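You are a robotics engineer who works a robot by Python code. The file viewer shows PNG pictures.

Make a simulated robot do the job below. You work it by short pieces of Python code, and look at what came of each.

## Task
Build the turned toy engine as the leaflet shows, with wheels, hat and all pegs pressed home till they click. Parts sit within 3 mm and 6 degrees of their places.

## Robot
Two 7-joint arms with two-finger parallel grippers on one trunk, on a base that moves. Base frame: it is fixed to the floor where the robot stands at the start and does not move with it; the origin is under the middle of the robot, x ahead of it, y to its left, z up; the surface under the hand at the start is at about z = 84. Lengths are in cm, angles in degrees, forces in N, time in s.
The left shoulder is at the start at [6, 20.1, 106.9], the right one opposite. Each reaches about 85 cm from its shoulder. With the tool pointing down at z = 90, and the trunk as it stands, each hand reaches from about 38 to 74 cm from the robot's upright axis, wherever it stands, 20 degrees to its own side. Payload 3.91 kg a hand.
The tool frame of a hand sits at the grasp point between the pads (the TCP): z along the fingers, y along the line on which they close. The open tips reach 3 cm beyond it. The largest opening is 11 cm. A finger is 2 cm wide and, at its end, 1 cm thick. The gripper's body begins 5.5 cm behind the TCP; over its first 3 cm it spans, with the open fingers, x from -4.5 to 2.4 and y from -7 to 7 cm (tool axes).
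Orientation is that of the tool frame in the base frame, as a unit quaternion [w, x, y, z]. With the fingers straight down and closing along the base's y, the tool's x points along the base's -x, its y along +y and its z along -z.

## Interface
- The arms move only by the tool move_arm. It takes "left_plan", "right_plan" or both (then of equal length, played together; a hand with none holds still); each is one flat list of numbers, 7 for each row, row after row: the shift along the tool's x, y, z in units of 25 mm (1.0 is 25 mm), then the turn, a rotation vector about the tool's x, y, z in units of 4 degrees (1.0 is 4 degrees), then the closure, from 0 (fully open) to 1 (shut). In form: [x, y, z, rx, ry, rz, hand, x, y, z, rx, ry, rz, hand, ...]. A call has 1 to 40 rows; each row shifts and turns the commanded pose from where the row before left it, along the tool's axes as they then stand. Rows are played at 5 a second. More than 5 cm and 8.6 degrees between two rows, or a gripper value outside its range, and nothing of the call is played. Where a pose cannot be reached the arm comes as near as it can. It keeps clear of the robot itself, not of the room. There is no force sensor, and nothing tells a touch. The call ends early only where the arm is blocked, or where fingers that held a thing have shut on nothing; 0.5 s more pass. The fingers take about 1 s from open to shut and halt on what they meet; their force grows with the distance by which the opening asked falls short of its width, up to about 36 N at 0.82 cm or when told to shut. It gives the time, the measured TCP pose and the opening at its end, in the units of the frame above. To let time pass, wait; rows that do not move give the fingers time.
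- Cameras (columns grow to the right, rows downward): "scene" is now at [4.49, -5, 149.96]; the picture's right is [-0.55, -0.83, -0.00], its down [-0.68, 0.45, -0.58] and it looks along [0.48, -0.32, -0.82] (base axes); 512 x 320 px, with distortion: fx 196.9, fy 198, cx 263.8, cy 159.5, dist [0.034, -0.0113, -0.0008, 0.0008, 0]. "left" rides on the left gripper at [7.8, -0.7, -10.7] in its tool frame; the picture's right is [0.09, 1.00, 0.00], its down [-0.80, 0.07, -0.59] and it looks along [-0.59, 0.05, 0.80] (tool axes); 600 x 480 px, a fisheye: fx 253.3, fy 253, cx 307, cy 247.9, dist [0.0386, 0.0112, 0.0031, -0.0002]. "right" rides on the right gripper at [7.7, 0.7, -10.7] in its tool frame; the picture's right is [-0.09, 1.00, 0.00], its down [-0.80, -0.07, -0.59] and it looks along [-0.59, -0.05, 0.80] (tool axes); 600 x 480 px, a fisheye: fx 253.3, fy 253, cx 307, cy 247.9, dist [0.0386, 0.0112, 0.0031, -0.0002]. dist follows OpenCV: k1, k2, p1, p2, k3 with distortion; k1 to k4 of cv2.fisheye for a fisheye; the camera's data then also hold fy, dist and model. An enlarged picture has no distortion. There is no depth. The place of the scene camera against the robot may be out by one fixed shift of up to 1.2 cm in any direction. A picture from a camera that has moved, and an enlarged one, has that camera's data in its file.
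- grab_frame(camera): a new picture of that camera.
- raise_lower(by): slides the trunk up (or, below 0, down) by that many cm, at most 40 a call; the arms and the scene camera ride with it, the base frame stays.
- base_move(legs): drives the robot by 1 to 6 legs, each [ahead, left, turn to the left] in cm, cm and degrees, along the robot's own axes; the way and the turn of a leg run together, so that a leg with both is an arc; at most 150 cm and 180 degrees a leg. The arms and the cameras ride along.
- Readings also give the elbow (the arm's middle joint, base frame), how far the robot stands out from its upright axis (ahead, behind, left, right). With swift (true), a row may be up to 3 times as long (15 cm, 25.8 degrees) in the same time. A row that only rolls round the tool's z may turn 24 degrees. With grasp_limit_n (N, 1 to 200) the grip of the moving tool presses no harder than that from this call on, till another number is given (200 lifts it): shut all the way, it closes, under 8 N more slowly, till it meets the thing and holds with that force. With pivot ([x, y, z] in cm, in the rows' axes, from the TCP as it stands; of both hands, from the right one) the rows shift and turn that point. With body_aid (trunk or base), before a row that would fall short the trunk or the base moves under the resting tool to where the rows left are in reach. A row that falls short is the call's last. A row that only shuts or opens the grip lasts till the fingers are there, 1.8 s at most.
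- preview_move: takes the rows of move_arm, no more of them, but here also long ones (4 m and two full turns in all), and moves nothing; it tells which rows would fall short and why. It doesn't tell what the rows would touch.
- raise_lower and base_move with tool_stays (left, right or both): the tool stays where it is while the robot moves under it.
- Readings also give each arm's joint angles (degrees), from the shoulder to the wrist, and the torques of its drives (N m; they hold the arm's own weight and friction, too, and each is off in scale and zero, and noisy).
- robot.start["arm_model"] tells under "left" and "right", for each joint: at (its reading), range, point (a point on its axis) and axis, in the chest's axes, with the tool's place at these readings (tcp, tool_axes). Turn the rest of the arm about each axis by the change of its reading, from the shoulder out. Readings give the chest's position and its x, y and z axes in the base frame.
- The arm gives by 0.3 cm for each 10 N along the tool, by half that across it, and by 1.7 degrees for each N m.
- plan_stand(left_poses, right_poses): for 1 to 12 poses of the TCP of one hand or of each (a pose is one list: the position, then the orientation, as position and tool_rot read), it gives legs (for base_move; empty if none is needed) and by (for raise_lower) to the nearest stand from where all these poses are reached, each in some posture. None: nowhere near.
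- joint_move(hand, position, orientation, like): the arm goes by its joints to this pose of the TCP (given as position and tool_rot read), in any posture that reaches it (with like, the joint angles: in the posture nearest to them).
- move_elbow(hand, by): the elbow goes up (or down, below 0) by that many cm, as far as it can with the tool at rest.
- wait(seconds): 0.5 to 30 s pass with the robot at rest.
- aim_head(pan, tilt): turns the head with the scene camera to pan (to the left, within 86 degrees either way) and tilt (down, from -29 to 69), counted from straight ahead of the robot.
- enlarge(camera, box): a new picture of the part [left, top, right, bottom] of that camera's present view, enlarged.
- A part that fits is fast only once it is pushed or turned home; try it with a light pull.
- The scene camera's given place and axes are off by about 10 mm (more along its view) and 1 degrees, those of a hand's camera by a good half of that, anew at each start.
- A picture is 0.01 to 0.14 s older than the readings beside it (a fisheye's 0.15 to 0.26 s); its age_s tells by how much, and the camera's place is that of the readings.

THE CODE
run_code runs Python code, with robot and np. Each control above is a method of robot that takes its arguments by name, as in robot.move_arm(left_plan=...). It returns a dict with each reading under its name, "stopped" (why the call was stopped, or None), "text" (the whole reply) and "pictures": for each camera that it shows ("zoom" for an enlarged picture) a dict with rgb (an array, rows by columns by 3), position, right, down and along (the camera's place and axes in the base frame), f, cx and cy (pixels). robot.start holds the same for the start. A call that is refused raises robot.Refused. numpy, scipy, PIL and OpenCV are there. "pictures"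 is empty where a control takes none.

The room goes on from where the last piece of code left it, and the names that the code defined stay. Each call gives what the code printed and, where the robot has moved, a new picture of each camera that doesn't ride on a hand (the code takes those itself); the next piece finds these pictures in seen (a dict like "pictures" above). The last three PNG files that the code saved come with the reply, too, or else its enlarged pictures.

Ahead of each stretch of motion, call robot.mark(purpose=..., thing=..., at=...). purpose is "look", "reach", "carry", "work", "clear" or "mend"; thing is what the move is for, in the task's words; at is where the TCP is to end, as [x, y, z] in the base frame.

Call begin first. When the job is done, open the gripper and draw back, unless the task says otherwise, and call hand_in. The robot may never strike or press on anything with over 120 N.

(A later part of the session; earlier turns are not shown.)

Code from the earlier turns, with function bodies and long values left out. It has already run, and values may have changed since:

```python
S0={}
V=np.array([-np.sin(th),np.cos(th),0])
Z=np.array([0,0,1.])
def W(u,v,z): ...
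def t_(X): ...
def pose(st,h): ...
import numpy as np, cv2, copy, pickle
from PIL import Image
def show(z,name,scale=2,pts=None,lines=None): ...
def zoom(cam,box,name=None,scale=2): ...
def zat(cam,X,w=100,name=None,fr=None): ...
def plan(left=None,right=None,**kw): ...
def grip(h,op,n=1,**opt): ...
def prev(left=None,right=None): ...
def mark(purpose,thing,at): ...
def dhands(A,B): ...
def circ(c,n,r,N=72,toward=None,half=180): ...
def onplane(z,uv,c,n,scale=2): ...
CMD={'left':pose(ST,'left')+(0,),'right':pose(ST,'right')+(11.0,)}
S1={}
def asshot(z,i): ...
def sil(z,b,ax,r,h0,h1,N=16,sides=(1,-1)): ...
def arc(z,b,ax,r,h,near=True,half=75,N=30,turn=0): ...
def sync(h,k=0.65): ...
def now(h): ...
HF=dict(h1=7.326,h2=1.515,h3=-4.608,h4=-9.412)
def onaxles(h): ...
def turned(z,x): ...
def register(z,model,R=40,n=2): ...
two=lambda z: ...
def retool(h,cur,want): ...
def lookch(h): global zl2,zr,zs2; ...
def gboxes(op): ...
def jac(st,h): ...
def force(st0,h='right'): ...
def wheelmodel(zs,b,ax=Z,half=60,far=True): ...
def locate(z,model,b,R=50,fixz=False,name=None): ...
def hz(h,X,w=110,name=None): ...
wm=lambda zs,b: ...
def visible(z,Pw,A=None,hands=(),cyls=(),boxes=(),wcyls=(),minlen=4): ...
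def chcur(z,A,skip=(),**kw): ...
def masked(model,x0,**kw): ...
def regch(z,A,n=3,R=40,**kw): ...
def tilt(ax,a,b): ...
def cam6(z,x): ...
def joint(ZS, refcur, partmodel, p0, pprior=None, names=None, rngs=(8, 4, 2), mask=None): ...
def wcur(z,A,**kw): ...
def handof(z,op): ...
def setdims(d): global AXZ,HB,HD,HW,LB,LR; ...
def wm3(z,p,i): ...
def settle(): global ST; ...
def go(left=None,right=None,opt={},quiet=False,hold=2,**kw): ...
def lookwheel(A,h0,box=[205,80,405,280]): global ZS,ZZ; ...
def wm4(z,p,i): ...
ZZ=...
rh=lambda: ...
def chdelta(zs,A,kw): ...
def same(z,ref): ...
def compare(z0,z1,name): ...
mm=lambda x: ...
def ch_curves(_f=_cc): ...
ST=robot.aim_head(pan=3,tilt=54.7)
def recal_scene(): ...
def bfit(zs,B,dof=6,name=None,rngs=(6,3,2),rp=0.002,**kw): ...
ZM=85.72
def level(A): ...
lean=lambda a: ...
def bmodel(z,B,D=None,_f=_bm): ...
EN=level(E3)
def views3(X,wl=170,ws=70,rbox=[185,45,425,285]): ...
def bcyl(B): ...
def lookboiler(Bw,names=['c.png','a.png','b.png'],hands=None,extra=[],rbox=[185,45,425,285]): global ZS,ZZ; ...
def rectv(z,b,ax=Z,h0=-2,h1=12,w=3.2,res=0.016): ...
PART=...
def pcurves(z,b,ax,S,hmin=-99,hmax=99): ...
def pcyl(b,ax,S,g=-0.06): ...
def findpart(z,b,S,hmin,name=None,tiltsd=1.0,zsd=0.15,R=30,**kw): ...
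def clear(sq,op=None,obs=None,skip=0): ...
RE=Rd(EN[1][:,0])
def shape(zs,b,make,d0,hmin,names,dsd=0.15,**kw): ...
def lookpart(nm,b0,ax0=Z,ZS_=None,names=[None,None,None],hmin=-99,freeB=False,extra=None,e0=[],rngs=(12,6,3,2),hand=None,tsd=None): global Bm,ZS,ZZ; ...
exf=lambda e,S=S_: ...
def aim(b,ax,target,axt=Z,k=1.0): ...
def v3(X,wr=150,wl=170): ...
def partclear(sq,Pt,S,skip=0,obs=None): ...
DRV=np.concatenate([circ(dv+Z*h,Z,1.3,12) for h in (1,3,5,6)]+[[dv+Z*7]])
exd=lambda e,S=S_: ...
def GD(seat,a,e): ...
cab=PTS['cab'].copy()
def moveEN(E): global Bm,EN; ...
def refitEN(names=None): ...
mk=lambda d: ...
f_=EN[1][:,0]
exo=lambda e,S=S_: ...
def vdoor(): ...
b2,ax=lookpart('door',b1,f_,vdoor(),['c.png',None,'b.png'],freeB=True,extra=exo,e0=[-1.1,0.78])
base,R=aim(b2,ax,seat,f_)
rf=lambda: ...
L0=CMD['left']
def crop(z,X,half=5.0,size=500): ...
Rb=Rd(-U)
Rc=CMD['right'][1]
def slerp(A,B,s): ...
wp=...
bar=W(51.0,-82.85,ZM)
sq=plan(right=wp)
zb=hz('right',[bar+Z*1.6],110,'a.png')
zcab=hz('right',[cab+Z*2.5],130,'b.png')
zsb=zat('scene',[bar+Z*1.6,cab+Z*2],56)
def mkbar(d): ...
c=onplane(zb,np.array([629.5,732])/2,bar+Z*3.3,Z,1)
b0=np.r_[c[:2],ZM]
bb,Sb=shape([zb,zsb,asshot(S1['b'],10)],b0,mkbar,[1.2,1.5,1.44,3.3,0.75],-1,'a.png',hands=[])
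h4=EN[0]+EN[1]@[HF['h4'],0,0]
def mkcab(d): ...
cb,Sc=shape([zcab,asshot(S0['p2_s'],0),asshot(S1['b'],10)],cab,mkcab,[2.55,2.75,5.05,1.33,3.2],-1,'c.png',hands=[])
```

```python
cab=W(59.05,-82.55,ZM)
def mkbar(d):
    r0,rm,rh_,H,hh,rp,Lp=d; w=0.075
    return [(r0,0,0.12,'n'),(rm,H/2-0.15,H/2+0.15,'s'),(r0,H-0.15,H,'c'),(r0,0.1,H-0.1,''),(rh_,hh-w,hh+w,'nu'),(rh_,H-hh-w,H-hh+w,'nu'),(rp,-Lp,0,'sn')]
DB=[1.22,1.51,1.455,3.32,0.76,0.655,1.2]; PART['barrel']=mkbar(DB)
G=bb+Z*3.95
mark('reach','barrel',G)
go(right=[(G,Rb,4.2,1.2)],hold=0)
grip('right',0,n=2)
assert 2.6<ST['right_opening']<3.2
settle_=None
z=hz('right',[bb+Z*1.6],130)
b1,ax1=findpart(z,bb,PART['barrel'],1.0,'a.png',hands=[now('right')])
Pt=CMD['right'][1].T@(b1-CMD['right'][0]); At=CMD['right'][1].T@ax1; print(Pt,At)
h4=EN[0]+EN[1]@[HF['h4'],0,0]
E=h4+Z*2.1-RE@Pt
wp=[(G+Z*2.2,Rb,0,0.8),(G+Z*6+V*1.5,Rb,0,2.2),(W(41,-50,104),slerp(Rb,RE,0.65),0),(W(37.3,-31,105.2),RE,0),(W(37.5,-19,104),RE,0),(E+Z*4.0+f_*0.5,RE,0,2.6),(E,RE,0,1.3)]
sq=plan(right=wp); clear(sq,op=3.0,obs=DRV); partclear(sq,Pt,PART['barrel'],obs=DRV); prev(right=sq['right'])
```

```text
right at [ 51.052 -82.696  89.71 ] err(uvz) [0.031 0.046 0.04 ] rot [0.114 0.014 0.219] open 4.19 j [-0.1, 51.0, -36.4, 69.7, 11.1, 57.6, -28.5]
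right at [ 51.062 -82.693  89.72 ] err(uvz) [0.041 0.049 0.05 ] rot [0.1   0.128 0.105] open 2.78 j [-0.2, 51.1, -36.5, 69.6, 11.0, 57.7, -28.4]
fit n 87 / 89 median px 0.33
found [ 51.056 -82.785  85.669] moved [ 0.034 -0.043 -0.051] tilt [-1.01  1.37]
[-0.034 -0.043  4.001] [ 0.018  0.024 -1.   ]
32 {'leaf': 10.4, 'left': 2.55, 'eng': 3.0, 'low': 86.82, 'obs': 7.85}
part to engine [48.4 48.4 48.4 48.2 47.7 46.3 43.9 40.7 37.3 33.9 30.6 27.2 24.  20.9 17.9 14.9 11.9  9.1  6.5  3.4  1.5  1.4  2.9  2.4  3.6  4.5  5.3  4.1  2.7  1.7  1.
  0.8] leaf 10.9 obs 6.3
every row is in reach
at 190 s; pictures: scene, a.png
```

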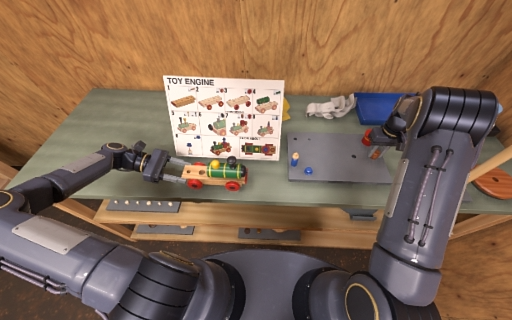

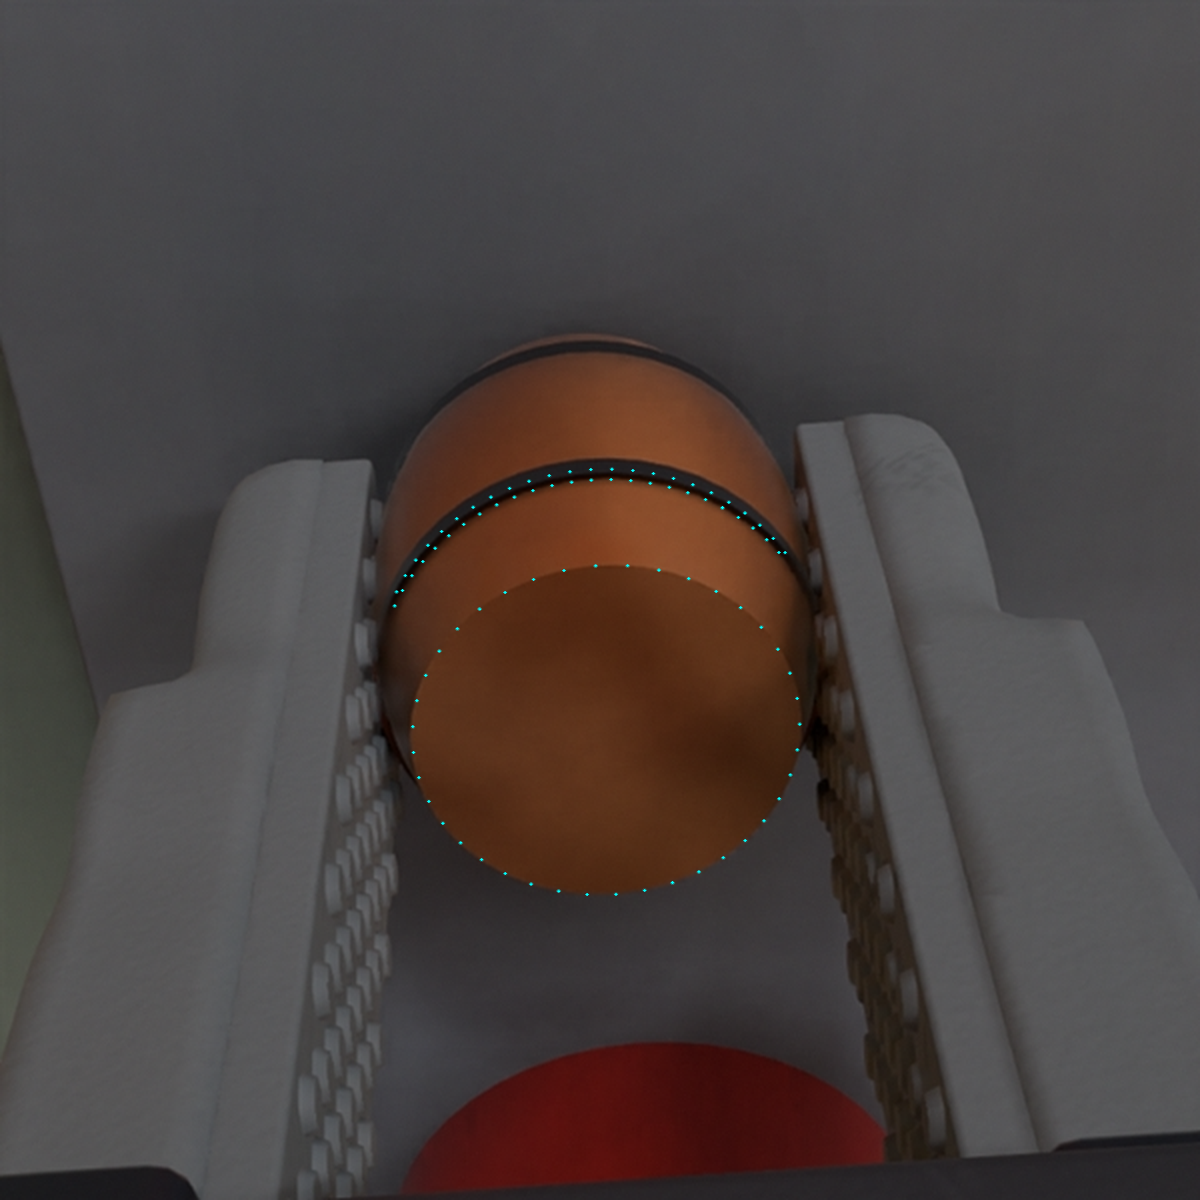

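```python
Pt=np.array([-0.01,-0.02,3.97]); E=h4+Z*2.2-RE@Pt
wp=[(G+Z*2.2,Rb,0,0.8),(G+Z*6+V*1.5,Rb,0,2.2),(W(41,-50,104.5),slerp(Rb,RE,0.65),0),(W(37.3,-31,105.9),RE,0),(W(37.5,-19.5,104.3),RE,0),(E+Z*4.0+f_*0.5,RE,0,2.6),(E,RE,0,1.3)]
sq=plan(right=wp); prev(right=sq['right'])
mark('carry','barrel',E)
go(right=wp)
b0=CMD['right'][0]+CMD['right'][1]@Pt
def vrear(X,wr=170,wl=200,ws=70): return [hz('right',[X],wr),hz('left',[X],wl),zat('scene',[X+f_*3],ws)]
VS=vrear(h4+Z*1.5+f_*1.0)
for z,n in zip(VS,'abc'): show(z,n+'.png') if False else Image.fromarray(z['rgb']).resize((z['rgb'].shape[1]*2,z['rgb'].shape[0]*2),Image.BICUBIC).save(n+'.png')
```

```text
every row is in reach
right at [ 37.852 -12.432  95.33 ] err(uvz) [0.116 0.09  0.097] rot [-0.09   0.071  0.027] open 2.78 j [-56.6, 83.7, -8.7, 30.4, -2.8, 82.5, -35.0]
at 198 s; pictures: scene, a.png, b.png, c.png
```

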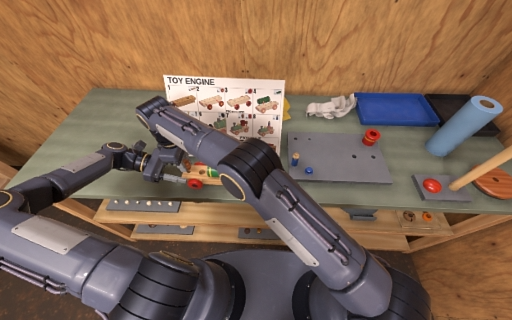

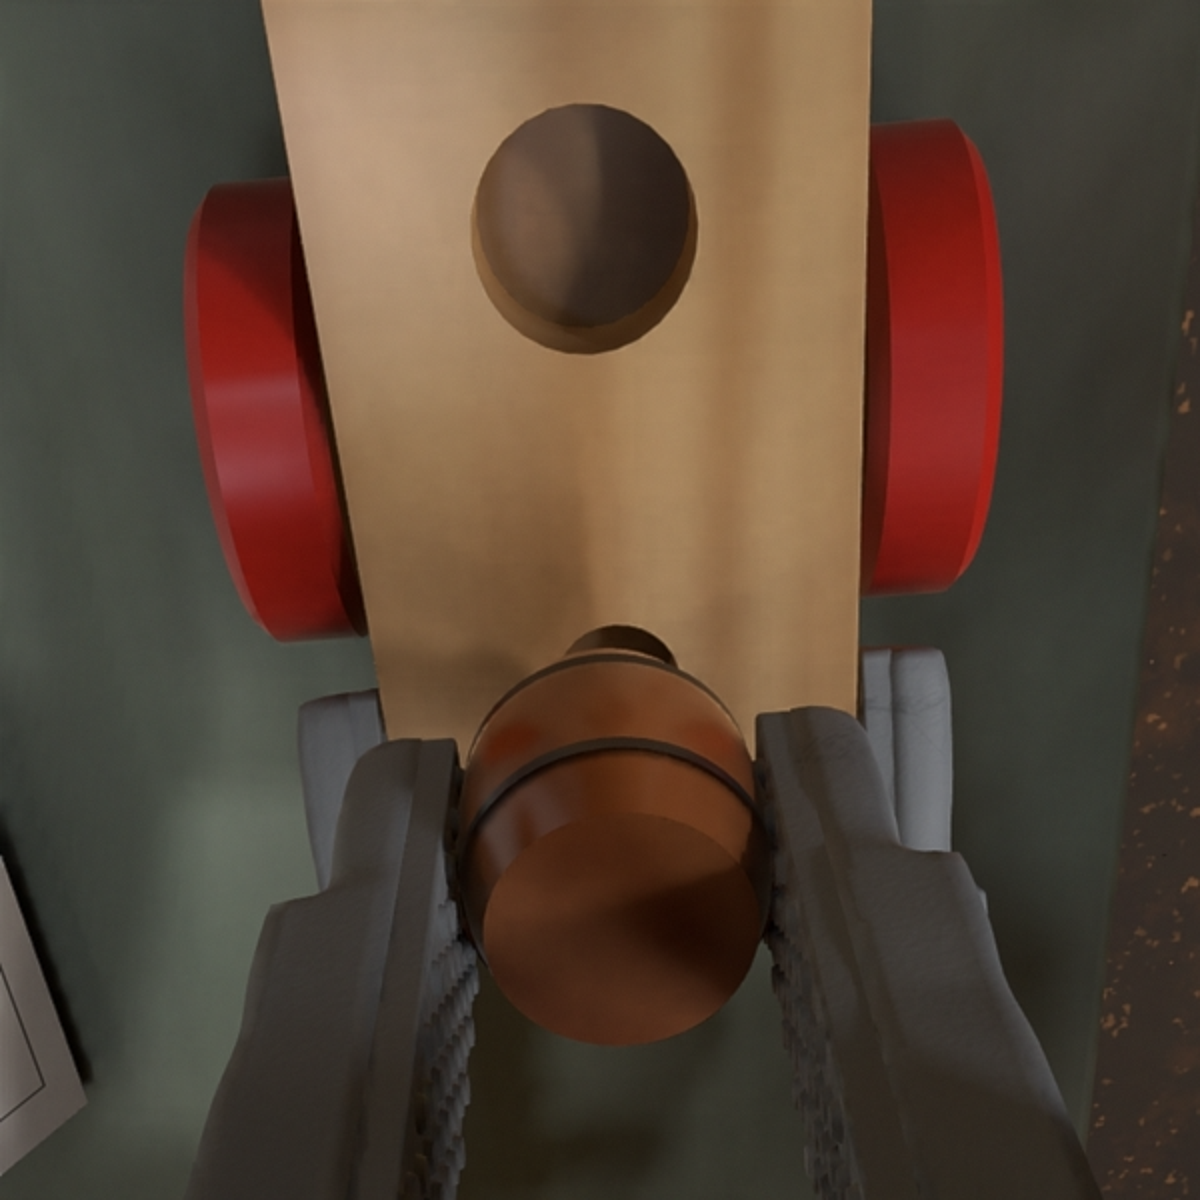

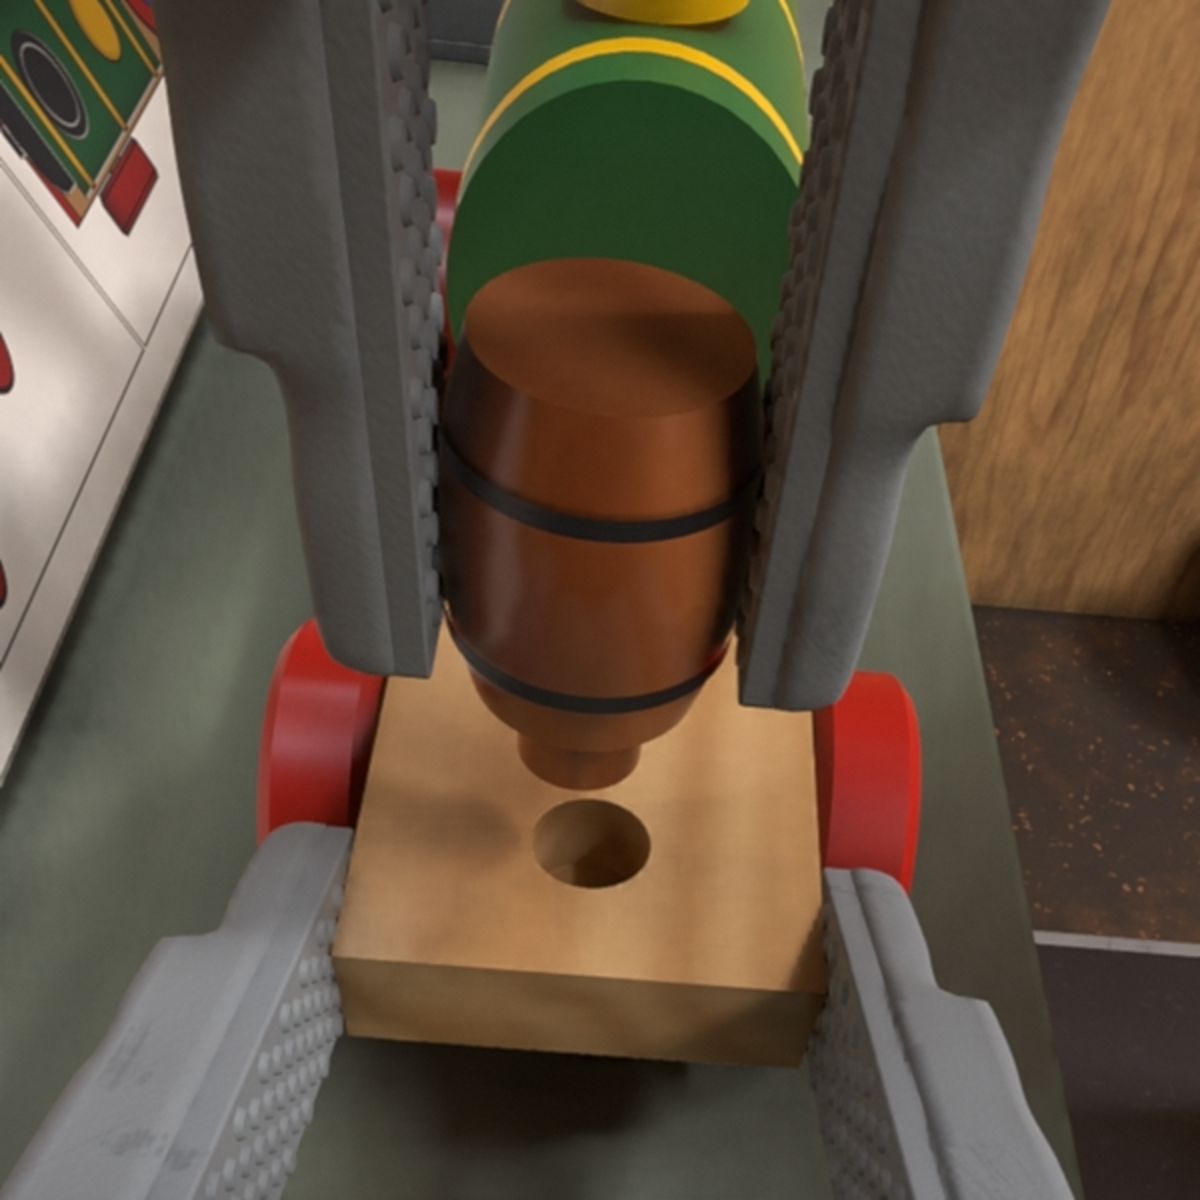

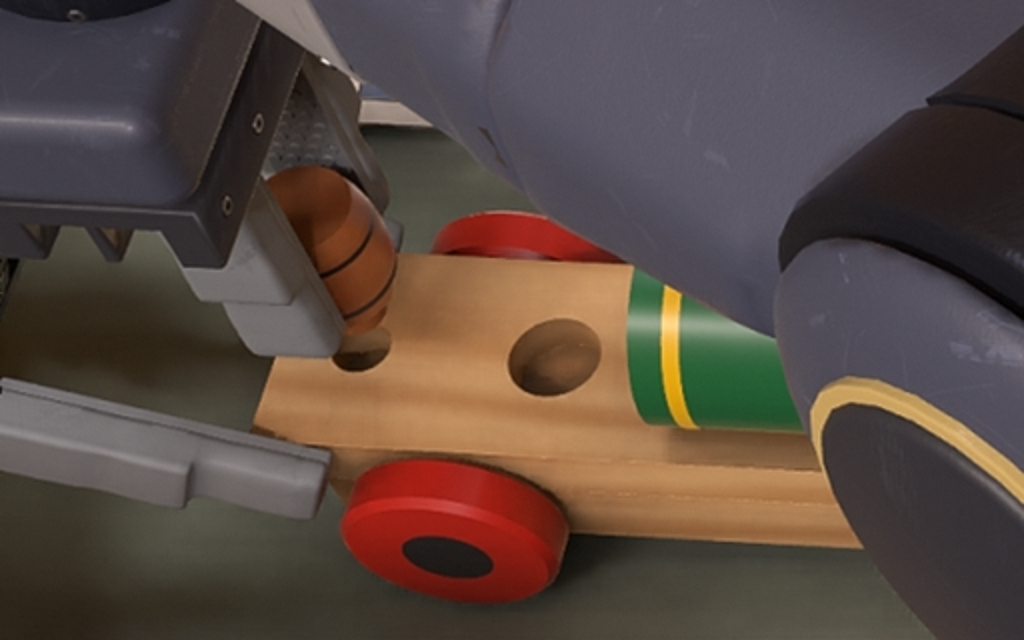

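```python
def mkbar2(e):
    rh_,hh,w,rp,Lp,H,r0=e
    return [(r0,0,0.12,'n'),(1.5,H/2-0.5,H/2+0.5,''),(r0,H-0.15,H,'c'),(r0,0.1,H-0.1,''),(rh_,hh-w,hh+w,'nu'),(rh_,H-hh-w,H-hh+w,'n'),(rp,-Lp,0,'sn')]
e0=np.array([1.47,0.76,0.1,0.655,1.2,3.32,1.22]); PART['barrel']=mkbar2(e0)
b0=pose(ST,'right')[0]+CMD['right'][1]@Pt
VS=[hz('right',[h4+Z*1.5+f_*2.5],210),hz('left',[h4+Z*1.5+f_*1.0],200)]
b2,ax=lookpart('barrel',b0,Z,VS,['a.png','b.png'],extra=mkbar2,e0=e0)
Lp=-PART['barrel'][-1][1]
print('tip-hole',EN[1].T@(b2-ax*Lp-h4))
```

```text
Traceback (most recent call last):
  File "code89", line 7, in <module>
    b2,ax=lookpart('barrel',b0,Z,VS,['a.png','b.png'],extra=mkbar2,e0=e0)
          ~~~~~~~~^^^^^^^^^^^^^^^^^^^^^^^^^^^^^^^^^^^^^^^^^^^^^^^^^^^^^^^
  File "code64", line 15, in lookpart
    p,ZZ=joint(ZS,ref,model,p0,pprior=lambda p:np.r_[p[5:8]/([.1,.1,.5] if freeB else [.01,.01,.05]),(p[8:]-e0)/0.3,p[3:5]/(tsd or 10)],names=names,rngs=rngs)
         ~~~~~^^^^^^^^^^^^^^^^^^^^^^^^^^^^^^^^^^^^^^^^^^^^^^^^^^^^^^^^^^^^^^^^^^^^^^^^^^^^^^^^^^^^^^^^^^^^^^^^^^^^^^^^^^^^^^^^^^^^^^^^^^^^^^^^^^^^^^^^^^^^^^^^
  File "code64", line 14, in model
    return [(z,C[j]) for (_,C),jj in zip(bmodel(z,B),bm[i]) for j in jj]+[(z,C[j]) for (_,C),jj in zip(pcurves(z,p[:3],tilt(ax0,*p[3:5]),Sx(p),hmin),pm[i]) for j in jj]
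                                                                             ~^^^
IndexError: index 14 is out of bounds for axis 0 with size 14
at 198 s; pictures: 727_zoom.png, 729_zoom.png
```

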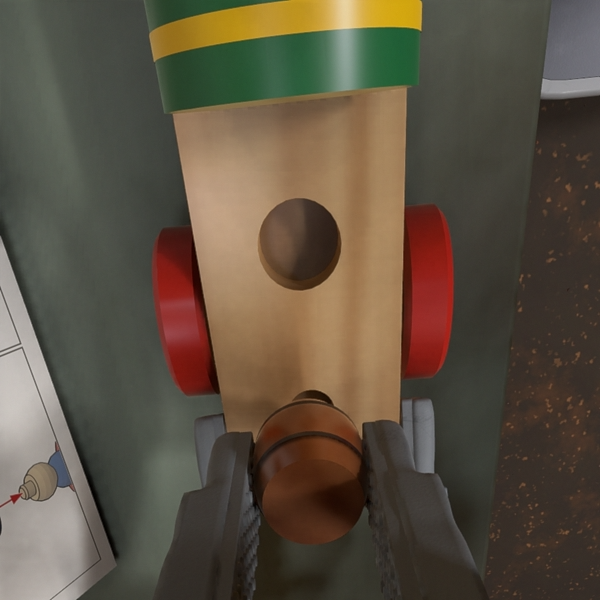

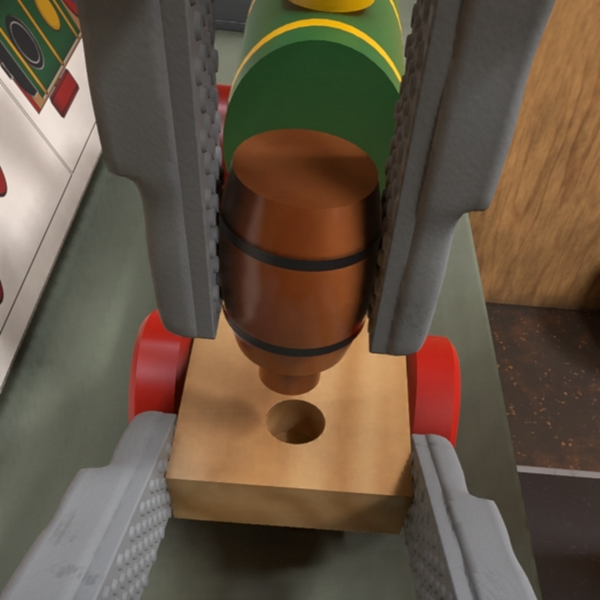

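```python
def pcurves(z,b,ax,S,hmin=-99,hmax=99):
    m=[]
    for r,h0,h1,e in S:
        lo,hi=max(h0,hmin),min(h1,hmax)
        if hi-lo<0.1 and (lo!=h0 or hi!=h1): continue
        up=(z['position']-b)@ax
        if 's' in e: m+=sil(z,b,ax,r,lo+.04,hi-.04,20)
        if 'n' in e and h0>=hmin: m+=arc(z,b,ax,r,h0,up>h0,half=75)
        if 'f' in e and h1<=hmax: m+=arc(z,b,ax,r,h1,up<h1,half=75)
        if 'u' in e and h1<=hmax: m+=arc(z,b,ax,r,h1,True,half=70)
        if 'c' in e and up>h1+1: m+=[(z,circ(b+ax*h1,ax,r,40))]
    return m
e0=np.array([1.5,0.76,0.1,0.67,1.1,3.32,1.22]); PART['barrel']=mkbar2(e0)
b2,ax=lookpart('barrel',b0,Z,VS,['a.png','b.png'],extra=mkbar2,e0=e0)
Lp=-PART['barrel'][-1][1]
print('tip-hole',EN[1].T@(b2-ax*Lp-h4))
```

```text
fit n 607 / 699 median px 0.22
  right [0.112 0.031 0.005] [ 2.3 -1.7 -1.9]
  left [0.055 0.045 0.035] [0.1 1.6 2.6]
barrel seat in engine frame [-9.145  0.192  1.969] axis [-3.25 -2.07 -0.13] vs kin [ 0.076 -0.324 -0.328] extra [1.397 0.738 0.008 0.7   0.643 3.507 1.264]
 boiler holes [array([0.003, 0.007, 0.   ]), array([ 0.003, -0.027,  0.   ])]
tip-hole [0.269 0.215 1.327]
at 198 s; pictures: a.png, b.png
```

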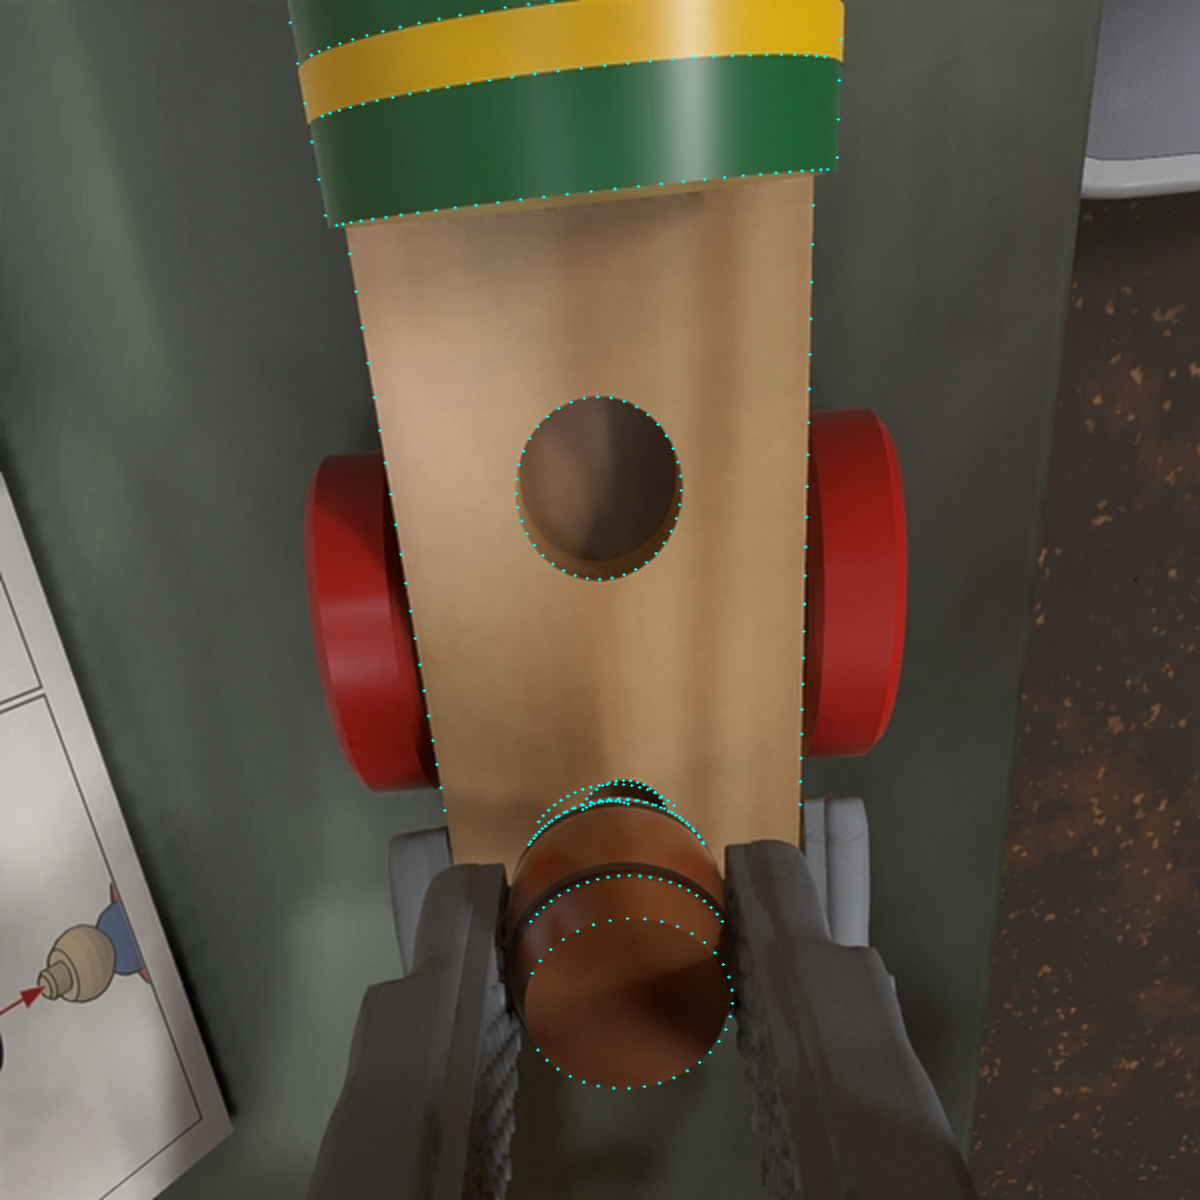

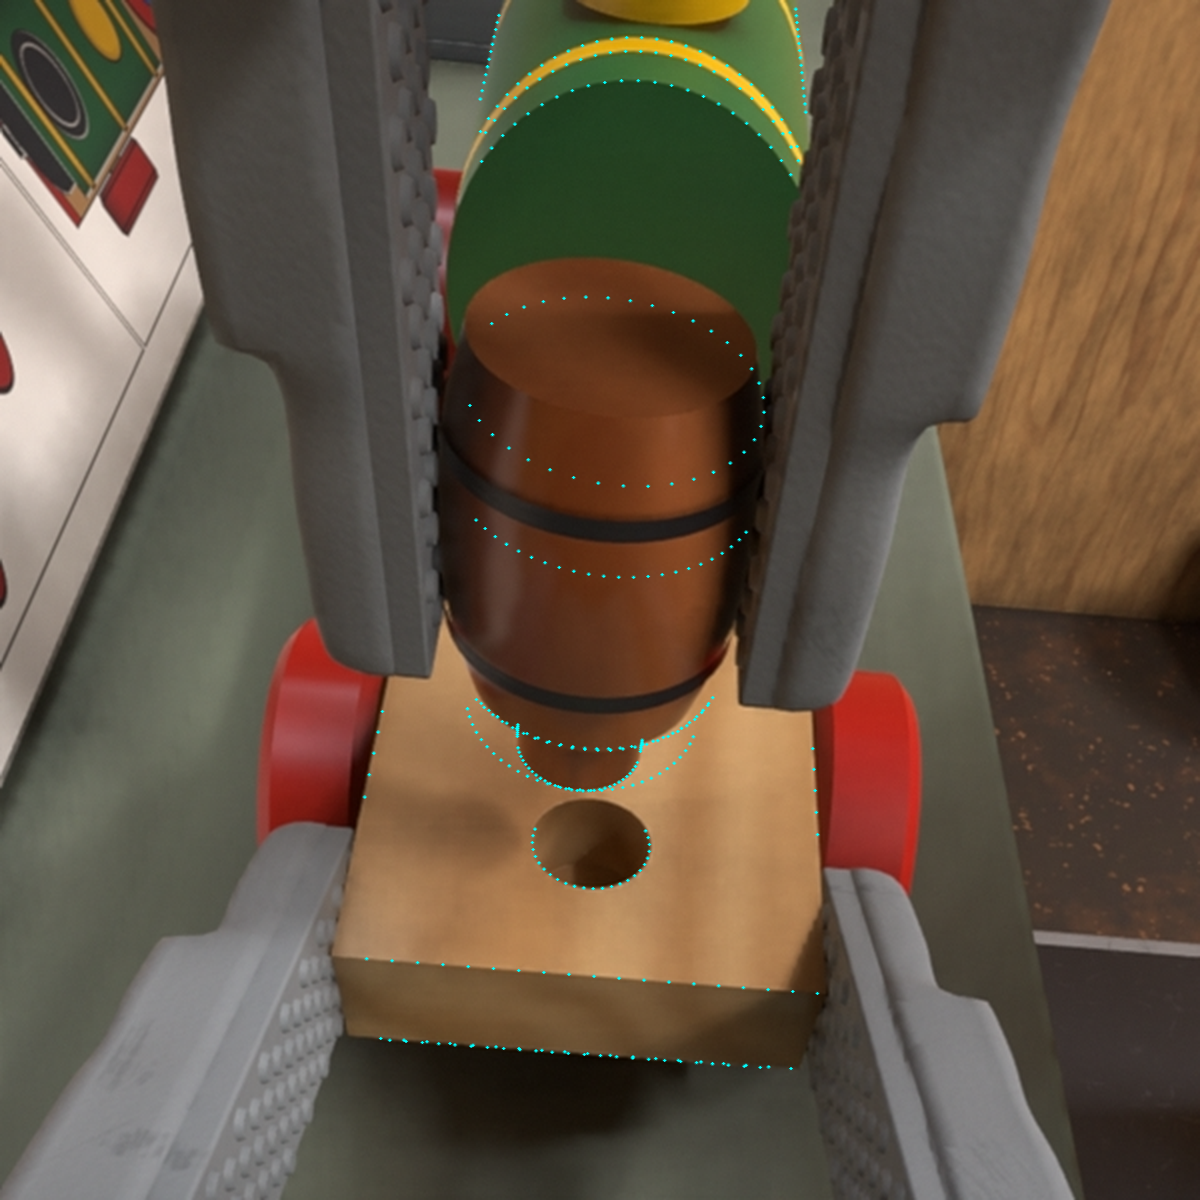

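```python
def rayof(z,u):
    X=onplane(z,np.array(u,float),z['position']+np.array(z['along'])*10,np.array(z['along']),1); d=X-z['position']; return d/np.linalg.norm(d)
def tri2(zs,us):
    A=np.zeros((3,3)); B=np.zeros(3)
    for z,u in zip(zs,us):
        d=rayof(z,u); M=np.eye(3)-np.outer(d,d); A+=M; B+=M@z['position']
    return np.linalg.solve(A,B)
top=tri2(ZZ,[np.array([629,1001])/2,np.array([611,332])/2]); print(EN[1].T@(top-h4))
e0=np.array([1.47,0.76,0.08,0.66,1.15,3.32,1.22]); PART['barrel']=mkbar2(e0)
b2,ax=lookpart('barrel',top-Z*3.32,Z,VS,['a.png','b.png'],extra=mkbar2,e0=e0,rngs=(7,4,3,2))
Lp=-PART['barrel'][-1][1]
print('tip-hole',EN[1].T@(b2-ax*Lp-h4))
```

```text
[0.304 0.079 5.752]
fit n 686 / 703 median px 0.16
  right [0.156 0.042 0.011] [ 3.3 -0.1  0.2]
  left [0.014 0.048 0.022] [ 0.9 -0.8  2.8]
barrel seat in engine frame [-9.125  0.18   2.357] axis [-0.32 -1.29 -0.02] vs kin [ 0.101  0.051 -0.075] extra [1.444 0.806 0.095 0.695 1.058 3.424 1.2  ]
 boiler holes [array([0.003, 0.008, 0.   ]), array([ 0.003, -0.027,  0.   ])]
tip-hole [0.259 0.204 1.299]
at 198 s; pictures: a.png, b.png
```

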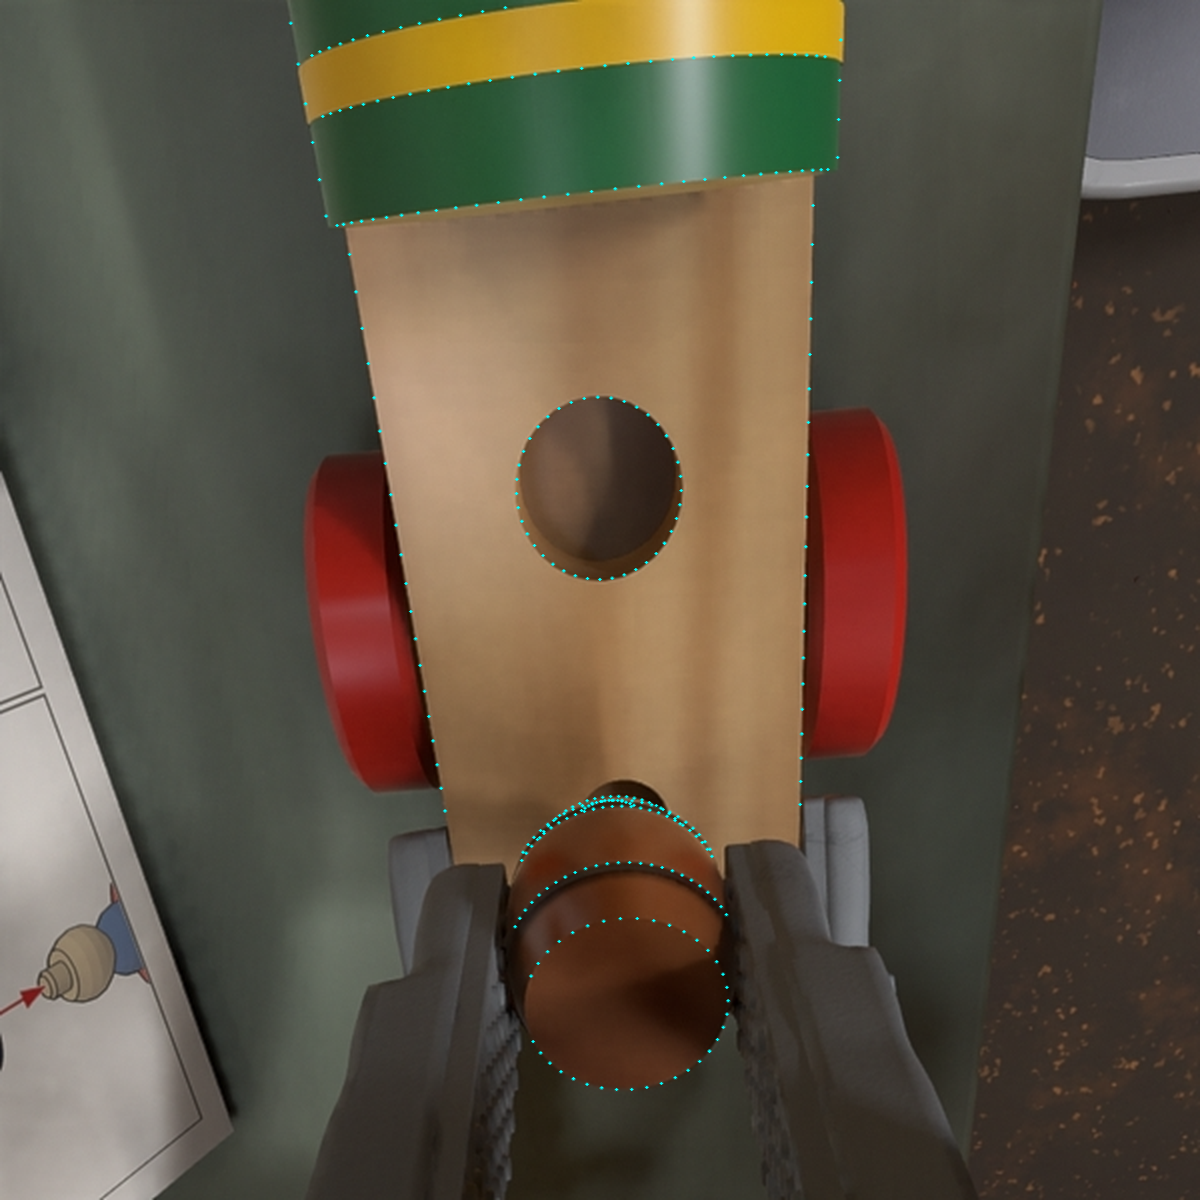

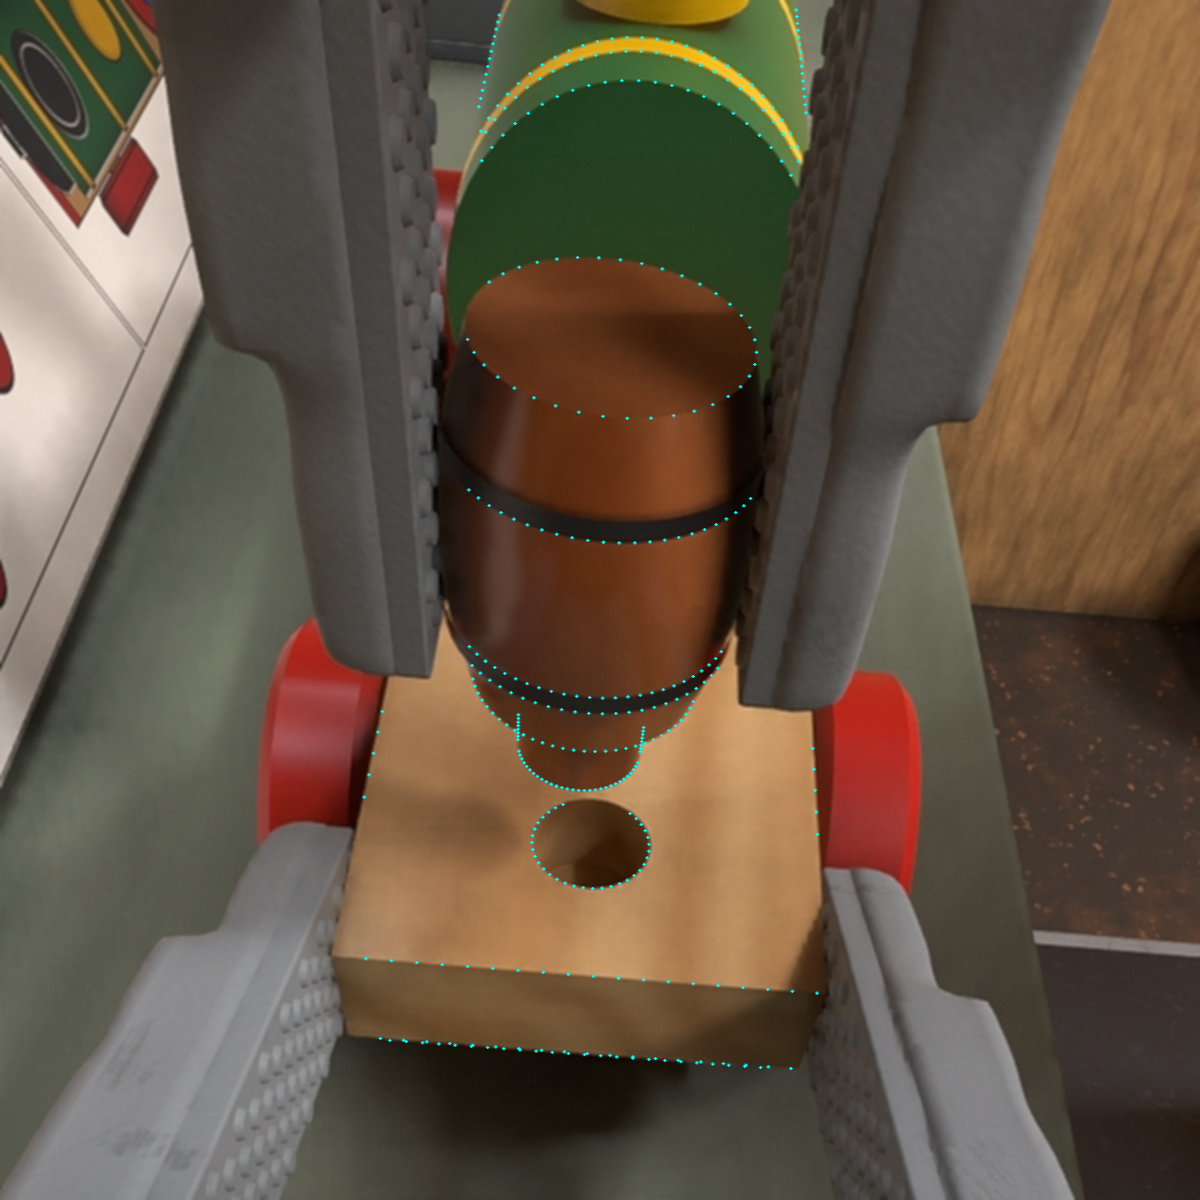

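```python
base,R=aim(b2,ax,h4)
mark('carry','barrel',base)
go(right=[(base+Z*1.5,R,0,0.4)])
def vbar(): return [hz('right',[h4+Z*1.5+f_*2.5],210),hz('left',[h4+Z*1.5+f_*1.0],200)]
b2,ax=lookpart('barrel',h4+Z*1.5,Z,vbar(),['a.png','b.png'],rngs=(7,4,3,2))
print('tip-hole',EN[1].T@(b2-ax*Lp-h4))
```

```text
right at [ 37.835 -12.24   94.34 ] err(uvz) [ 0.193  0.051 -0.041] rot [-0.088  0.122  0.119] open 2.78 j [-56.0, 85.2, -8.1, 28.8, -2.3, 83.0, -35.2]
fit n 642 / 659 median px 0.16
  right [ 0.176 -0.054  0.065] [ 2.2 -0.8 -0.8]
  left [0.016 0.045 0.028] [ 0.6 -0.1  2.1]
barrel seat in engine frame [-9.301  0.031  1.567] axis [ 0.14  0.04 -0.  ] vs kin [ 0.031 -0.077  0.067] extra []
 boiler holes [array([0.004, 0.006, 0.   ]), array([ 0.004, -0.028,  0.   ])]
tip-hole [0.074 0.031 0.509]
at 200 s; pictures: scene, a.png, b.png
```

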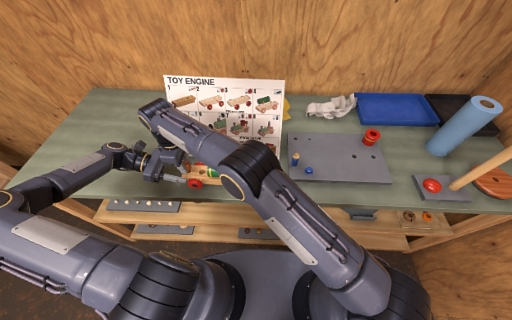

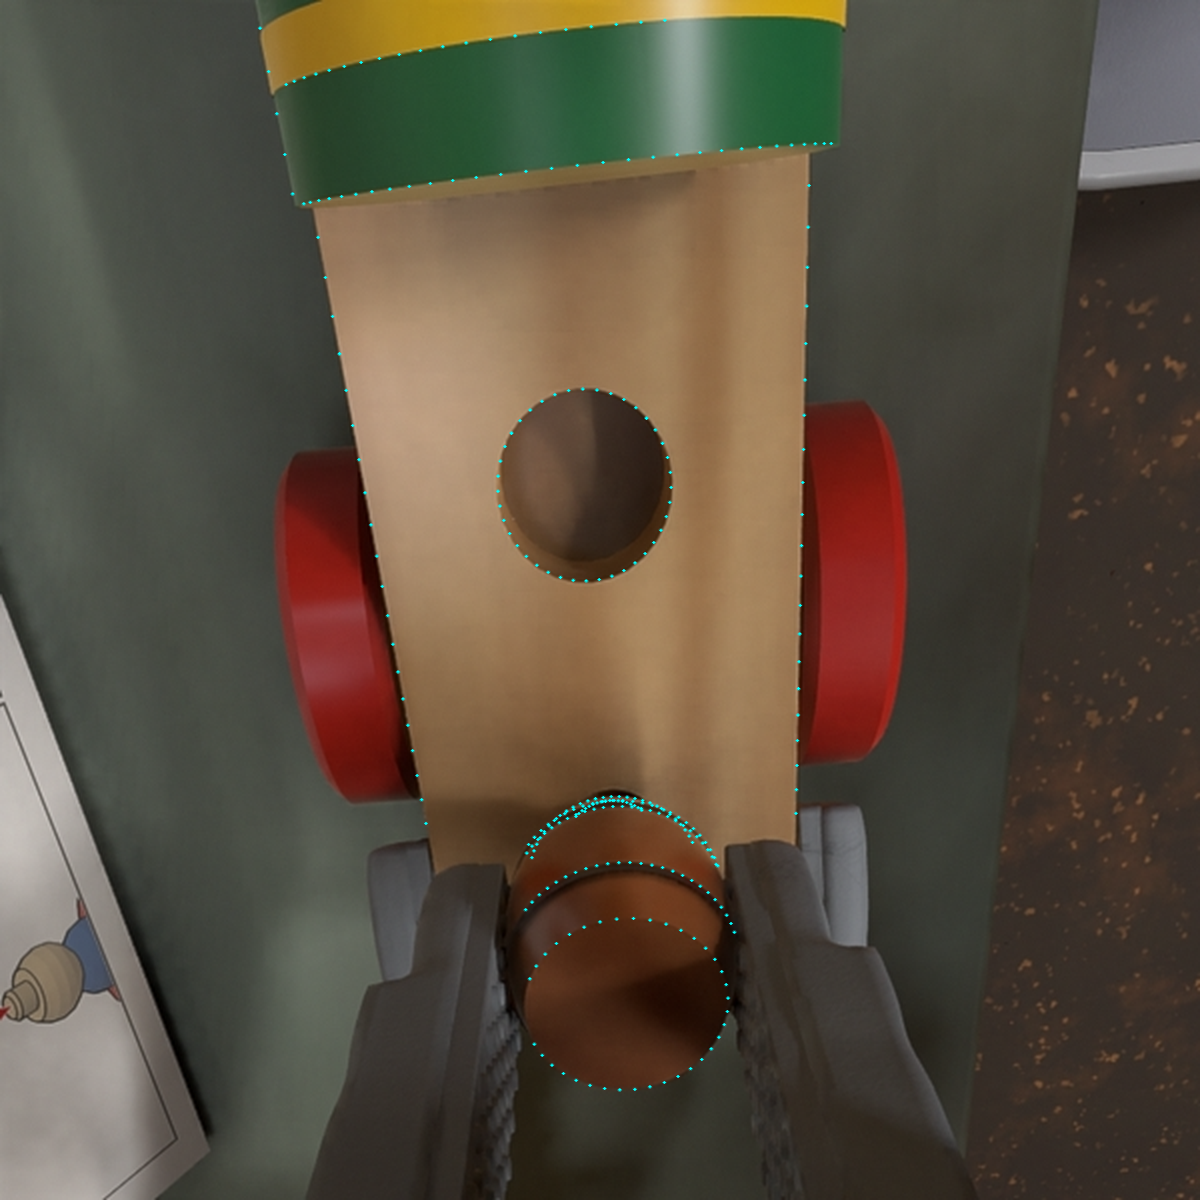

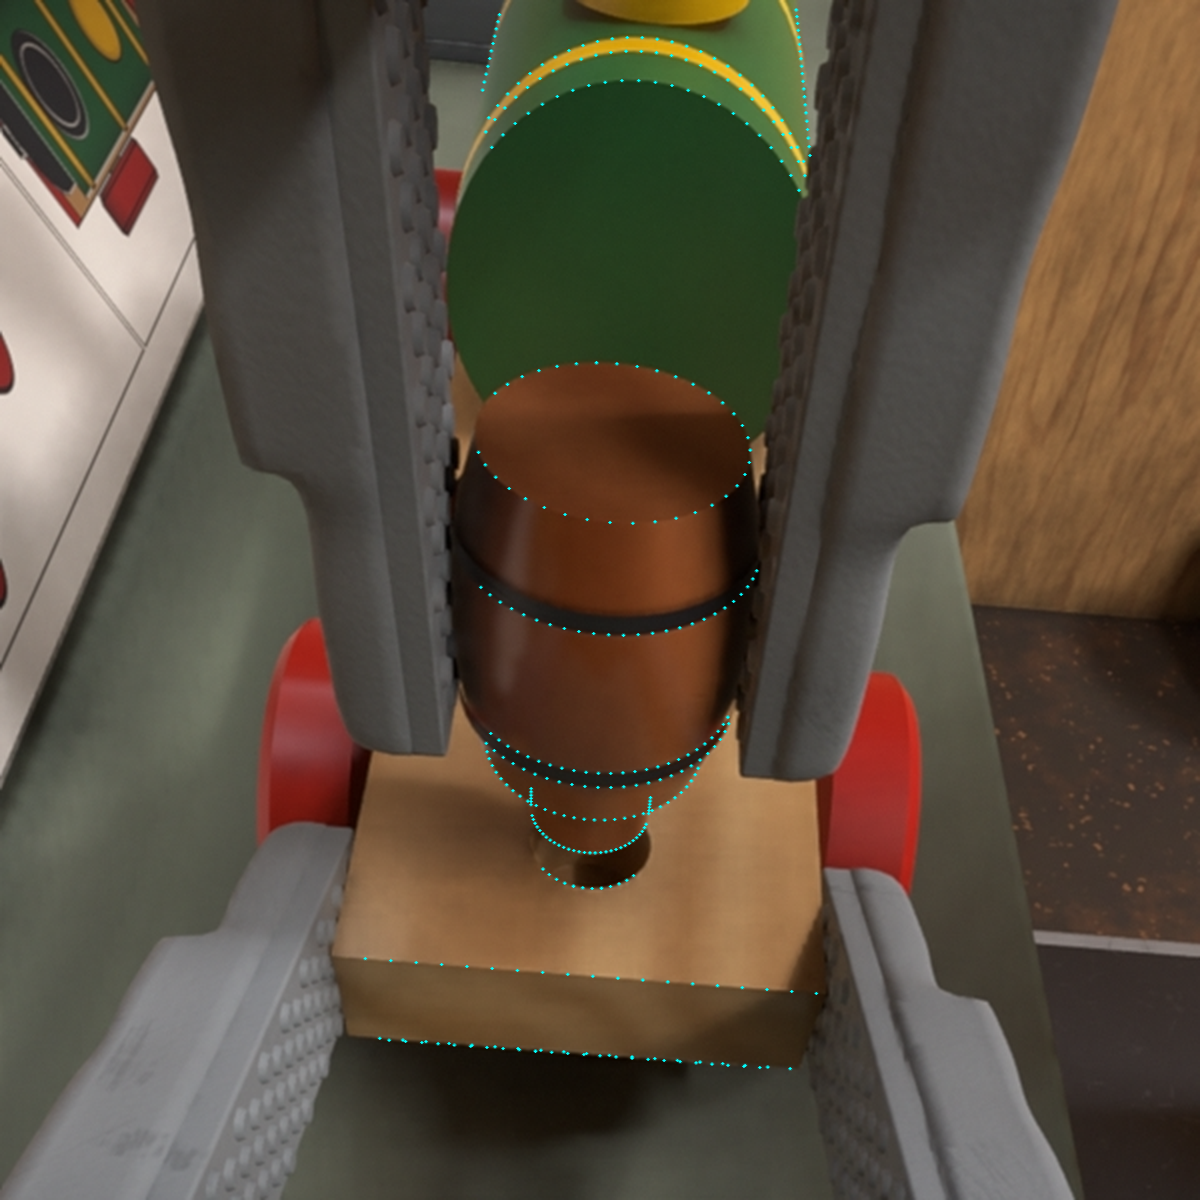

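```python
base,R=aim(b2,ax,h4)
mark('work','barrel',base)
go(right=[(base+Z*1.3,R,0,0.25)],hold=1)
st0=ST
go(right=[(base+Z*0.1,R,0,0.25)])
print(rh(),force(st0),force(st0,'left'))
LB2=[215,90,395,270]
z_pre=zoom('left',LB2,'a.png')
```

```text
right at [ 37.641 -12.165  93.98 ] err(uvz) [ 0.032  0.04  -0.133] rot [0.051 0.158 0.119] open 2.78 j [-56.1, 85.4, -8.1, 28.9, -2.3, 82.6, -35.1]
right at [ 37.67  -12.199  93.23 ] err(uvz) [0.061 0.006 0.317] rot [ 0.161 -0.073  0.117] open 2.78 j [-56.0, 85.5, -8.1, 30.2, -2.4, 81.0, -35.1]
0.44 [1.  0.3 7.7] [-0.4  0.2 -0.2]
at 203 s; pictures: scene, a.png
```

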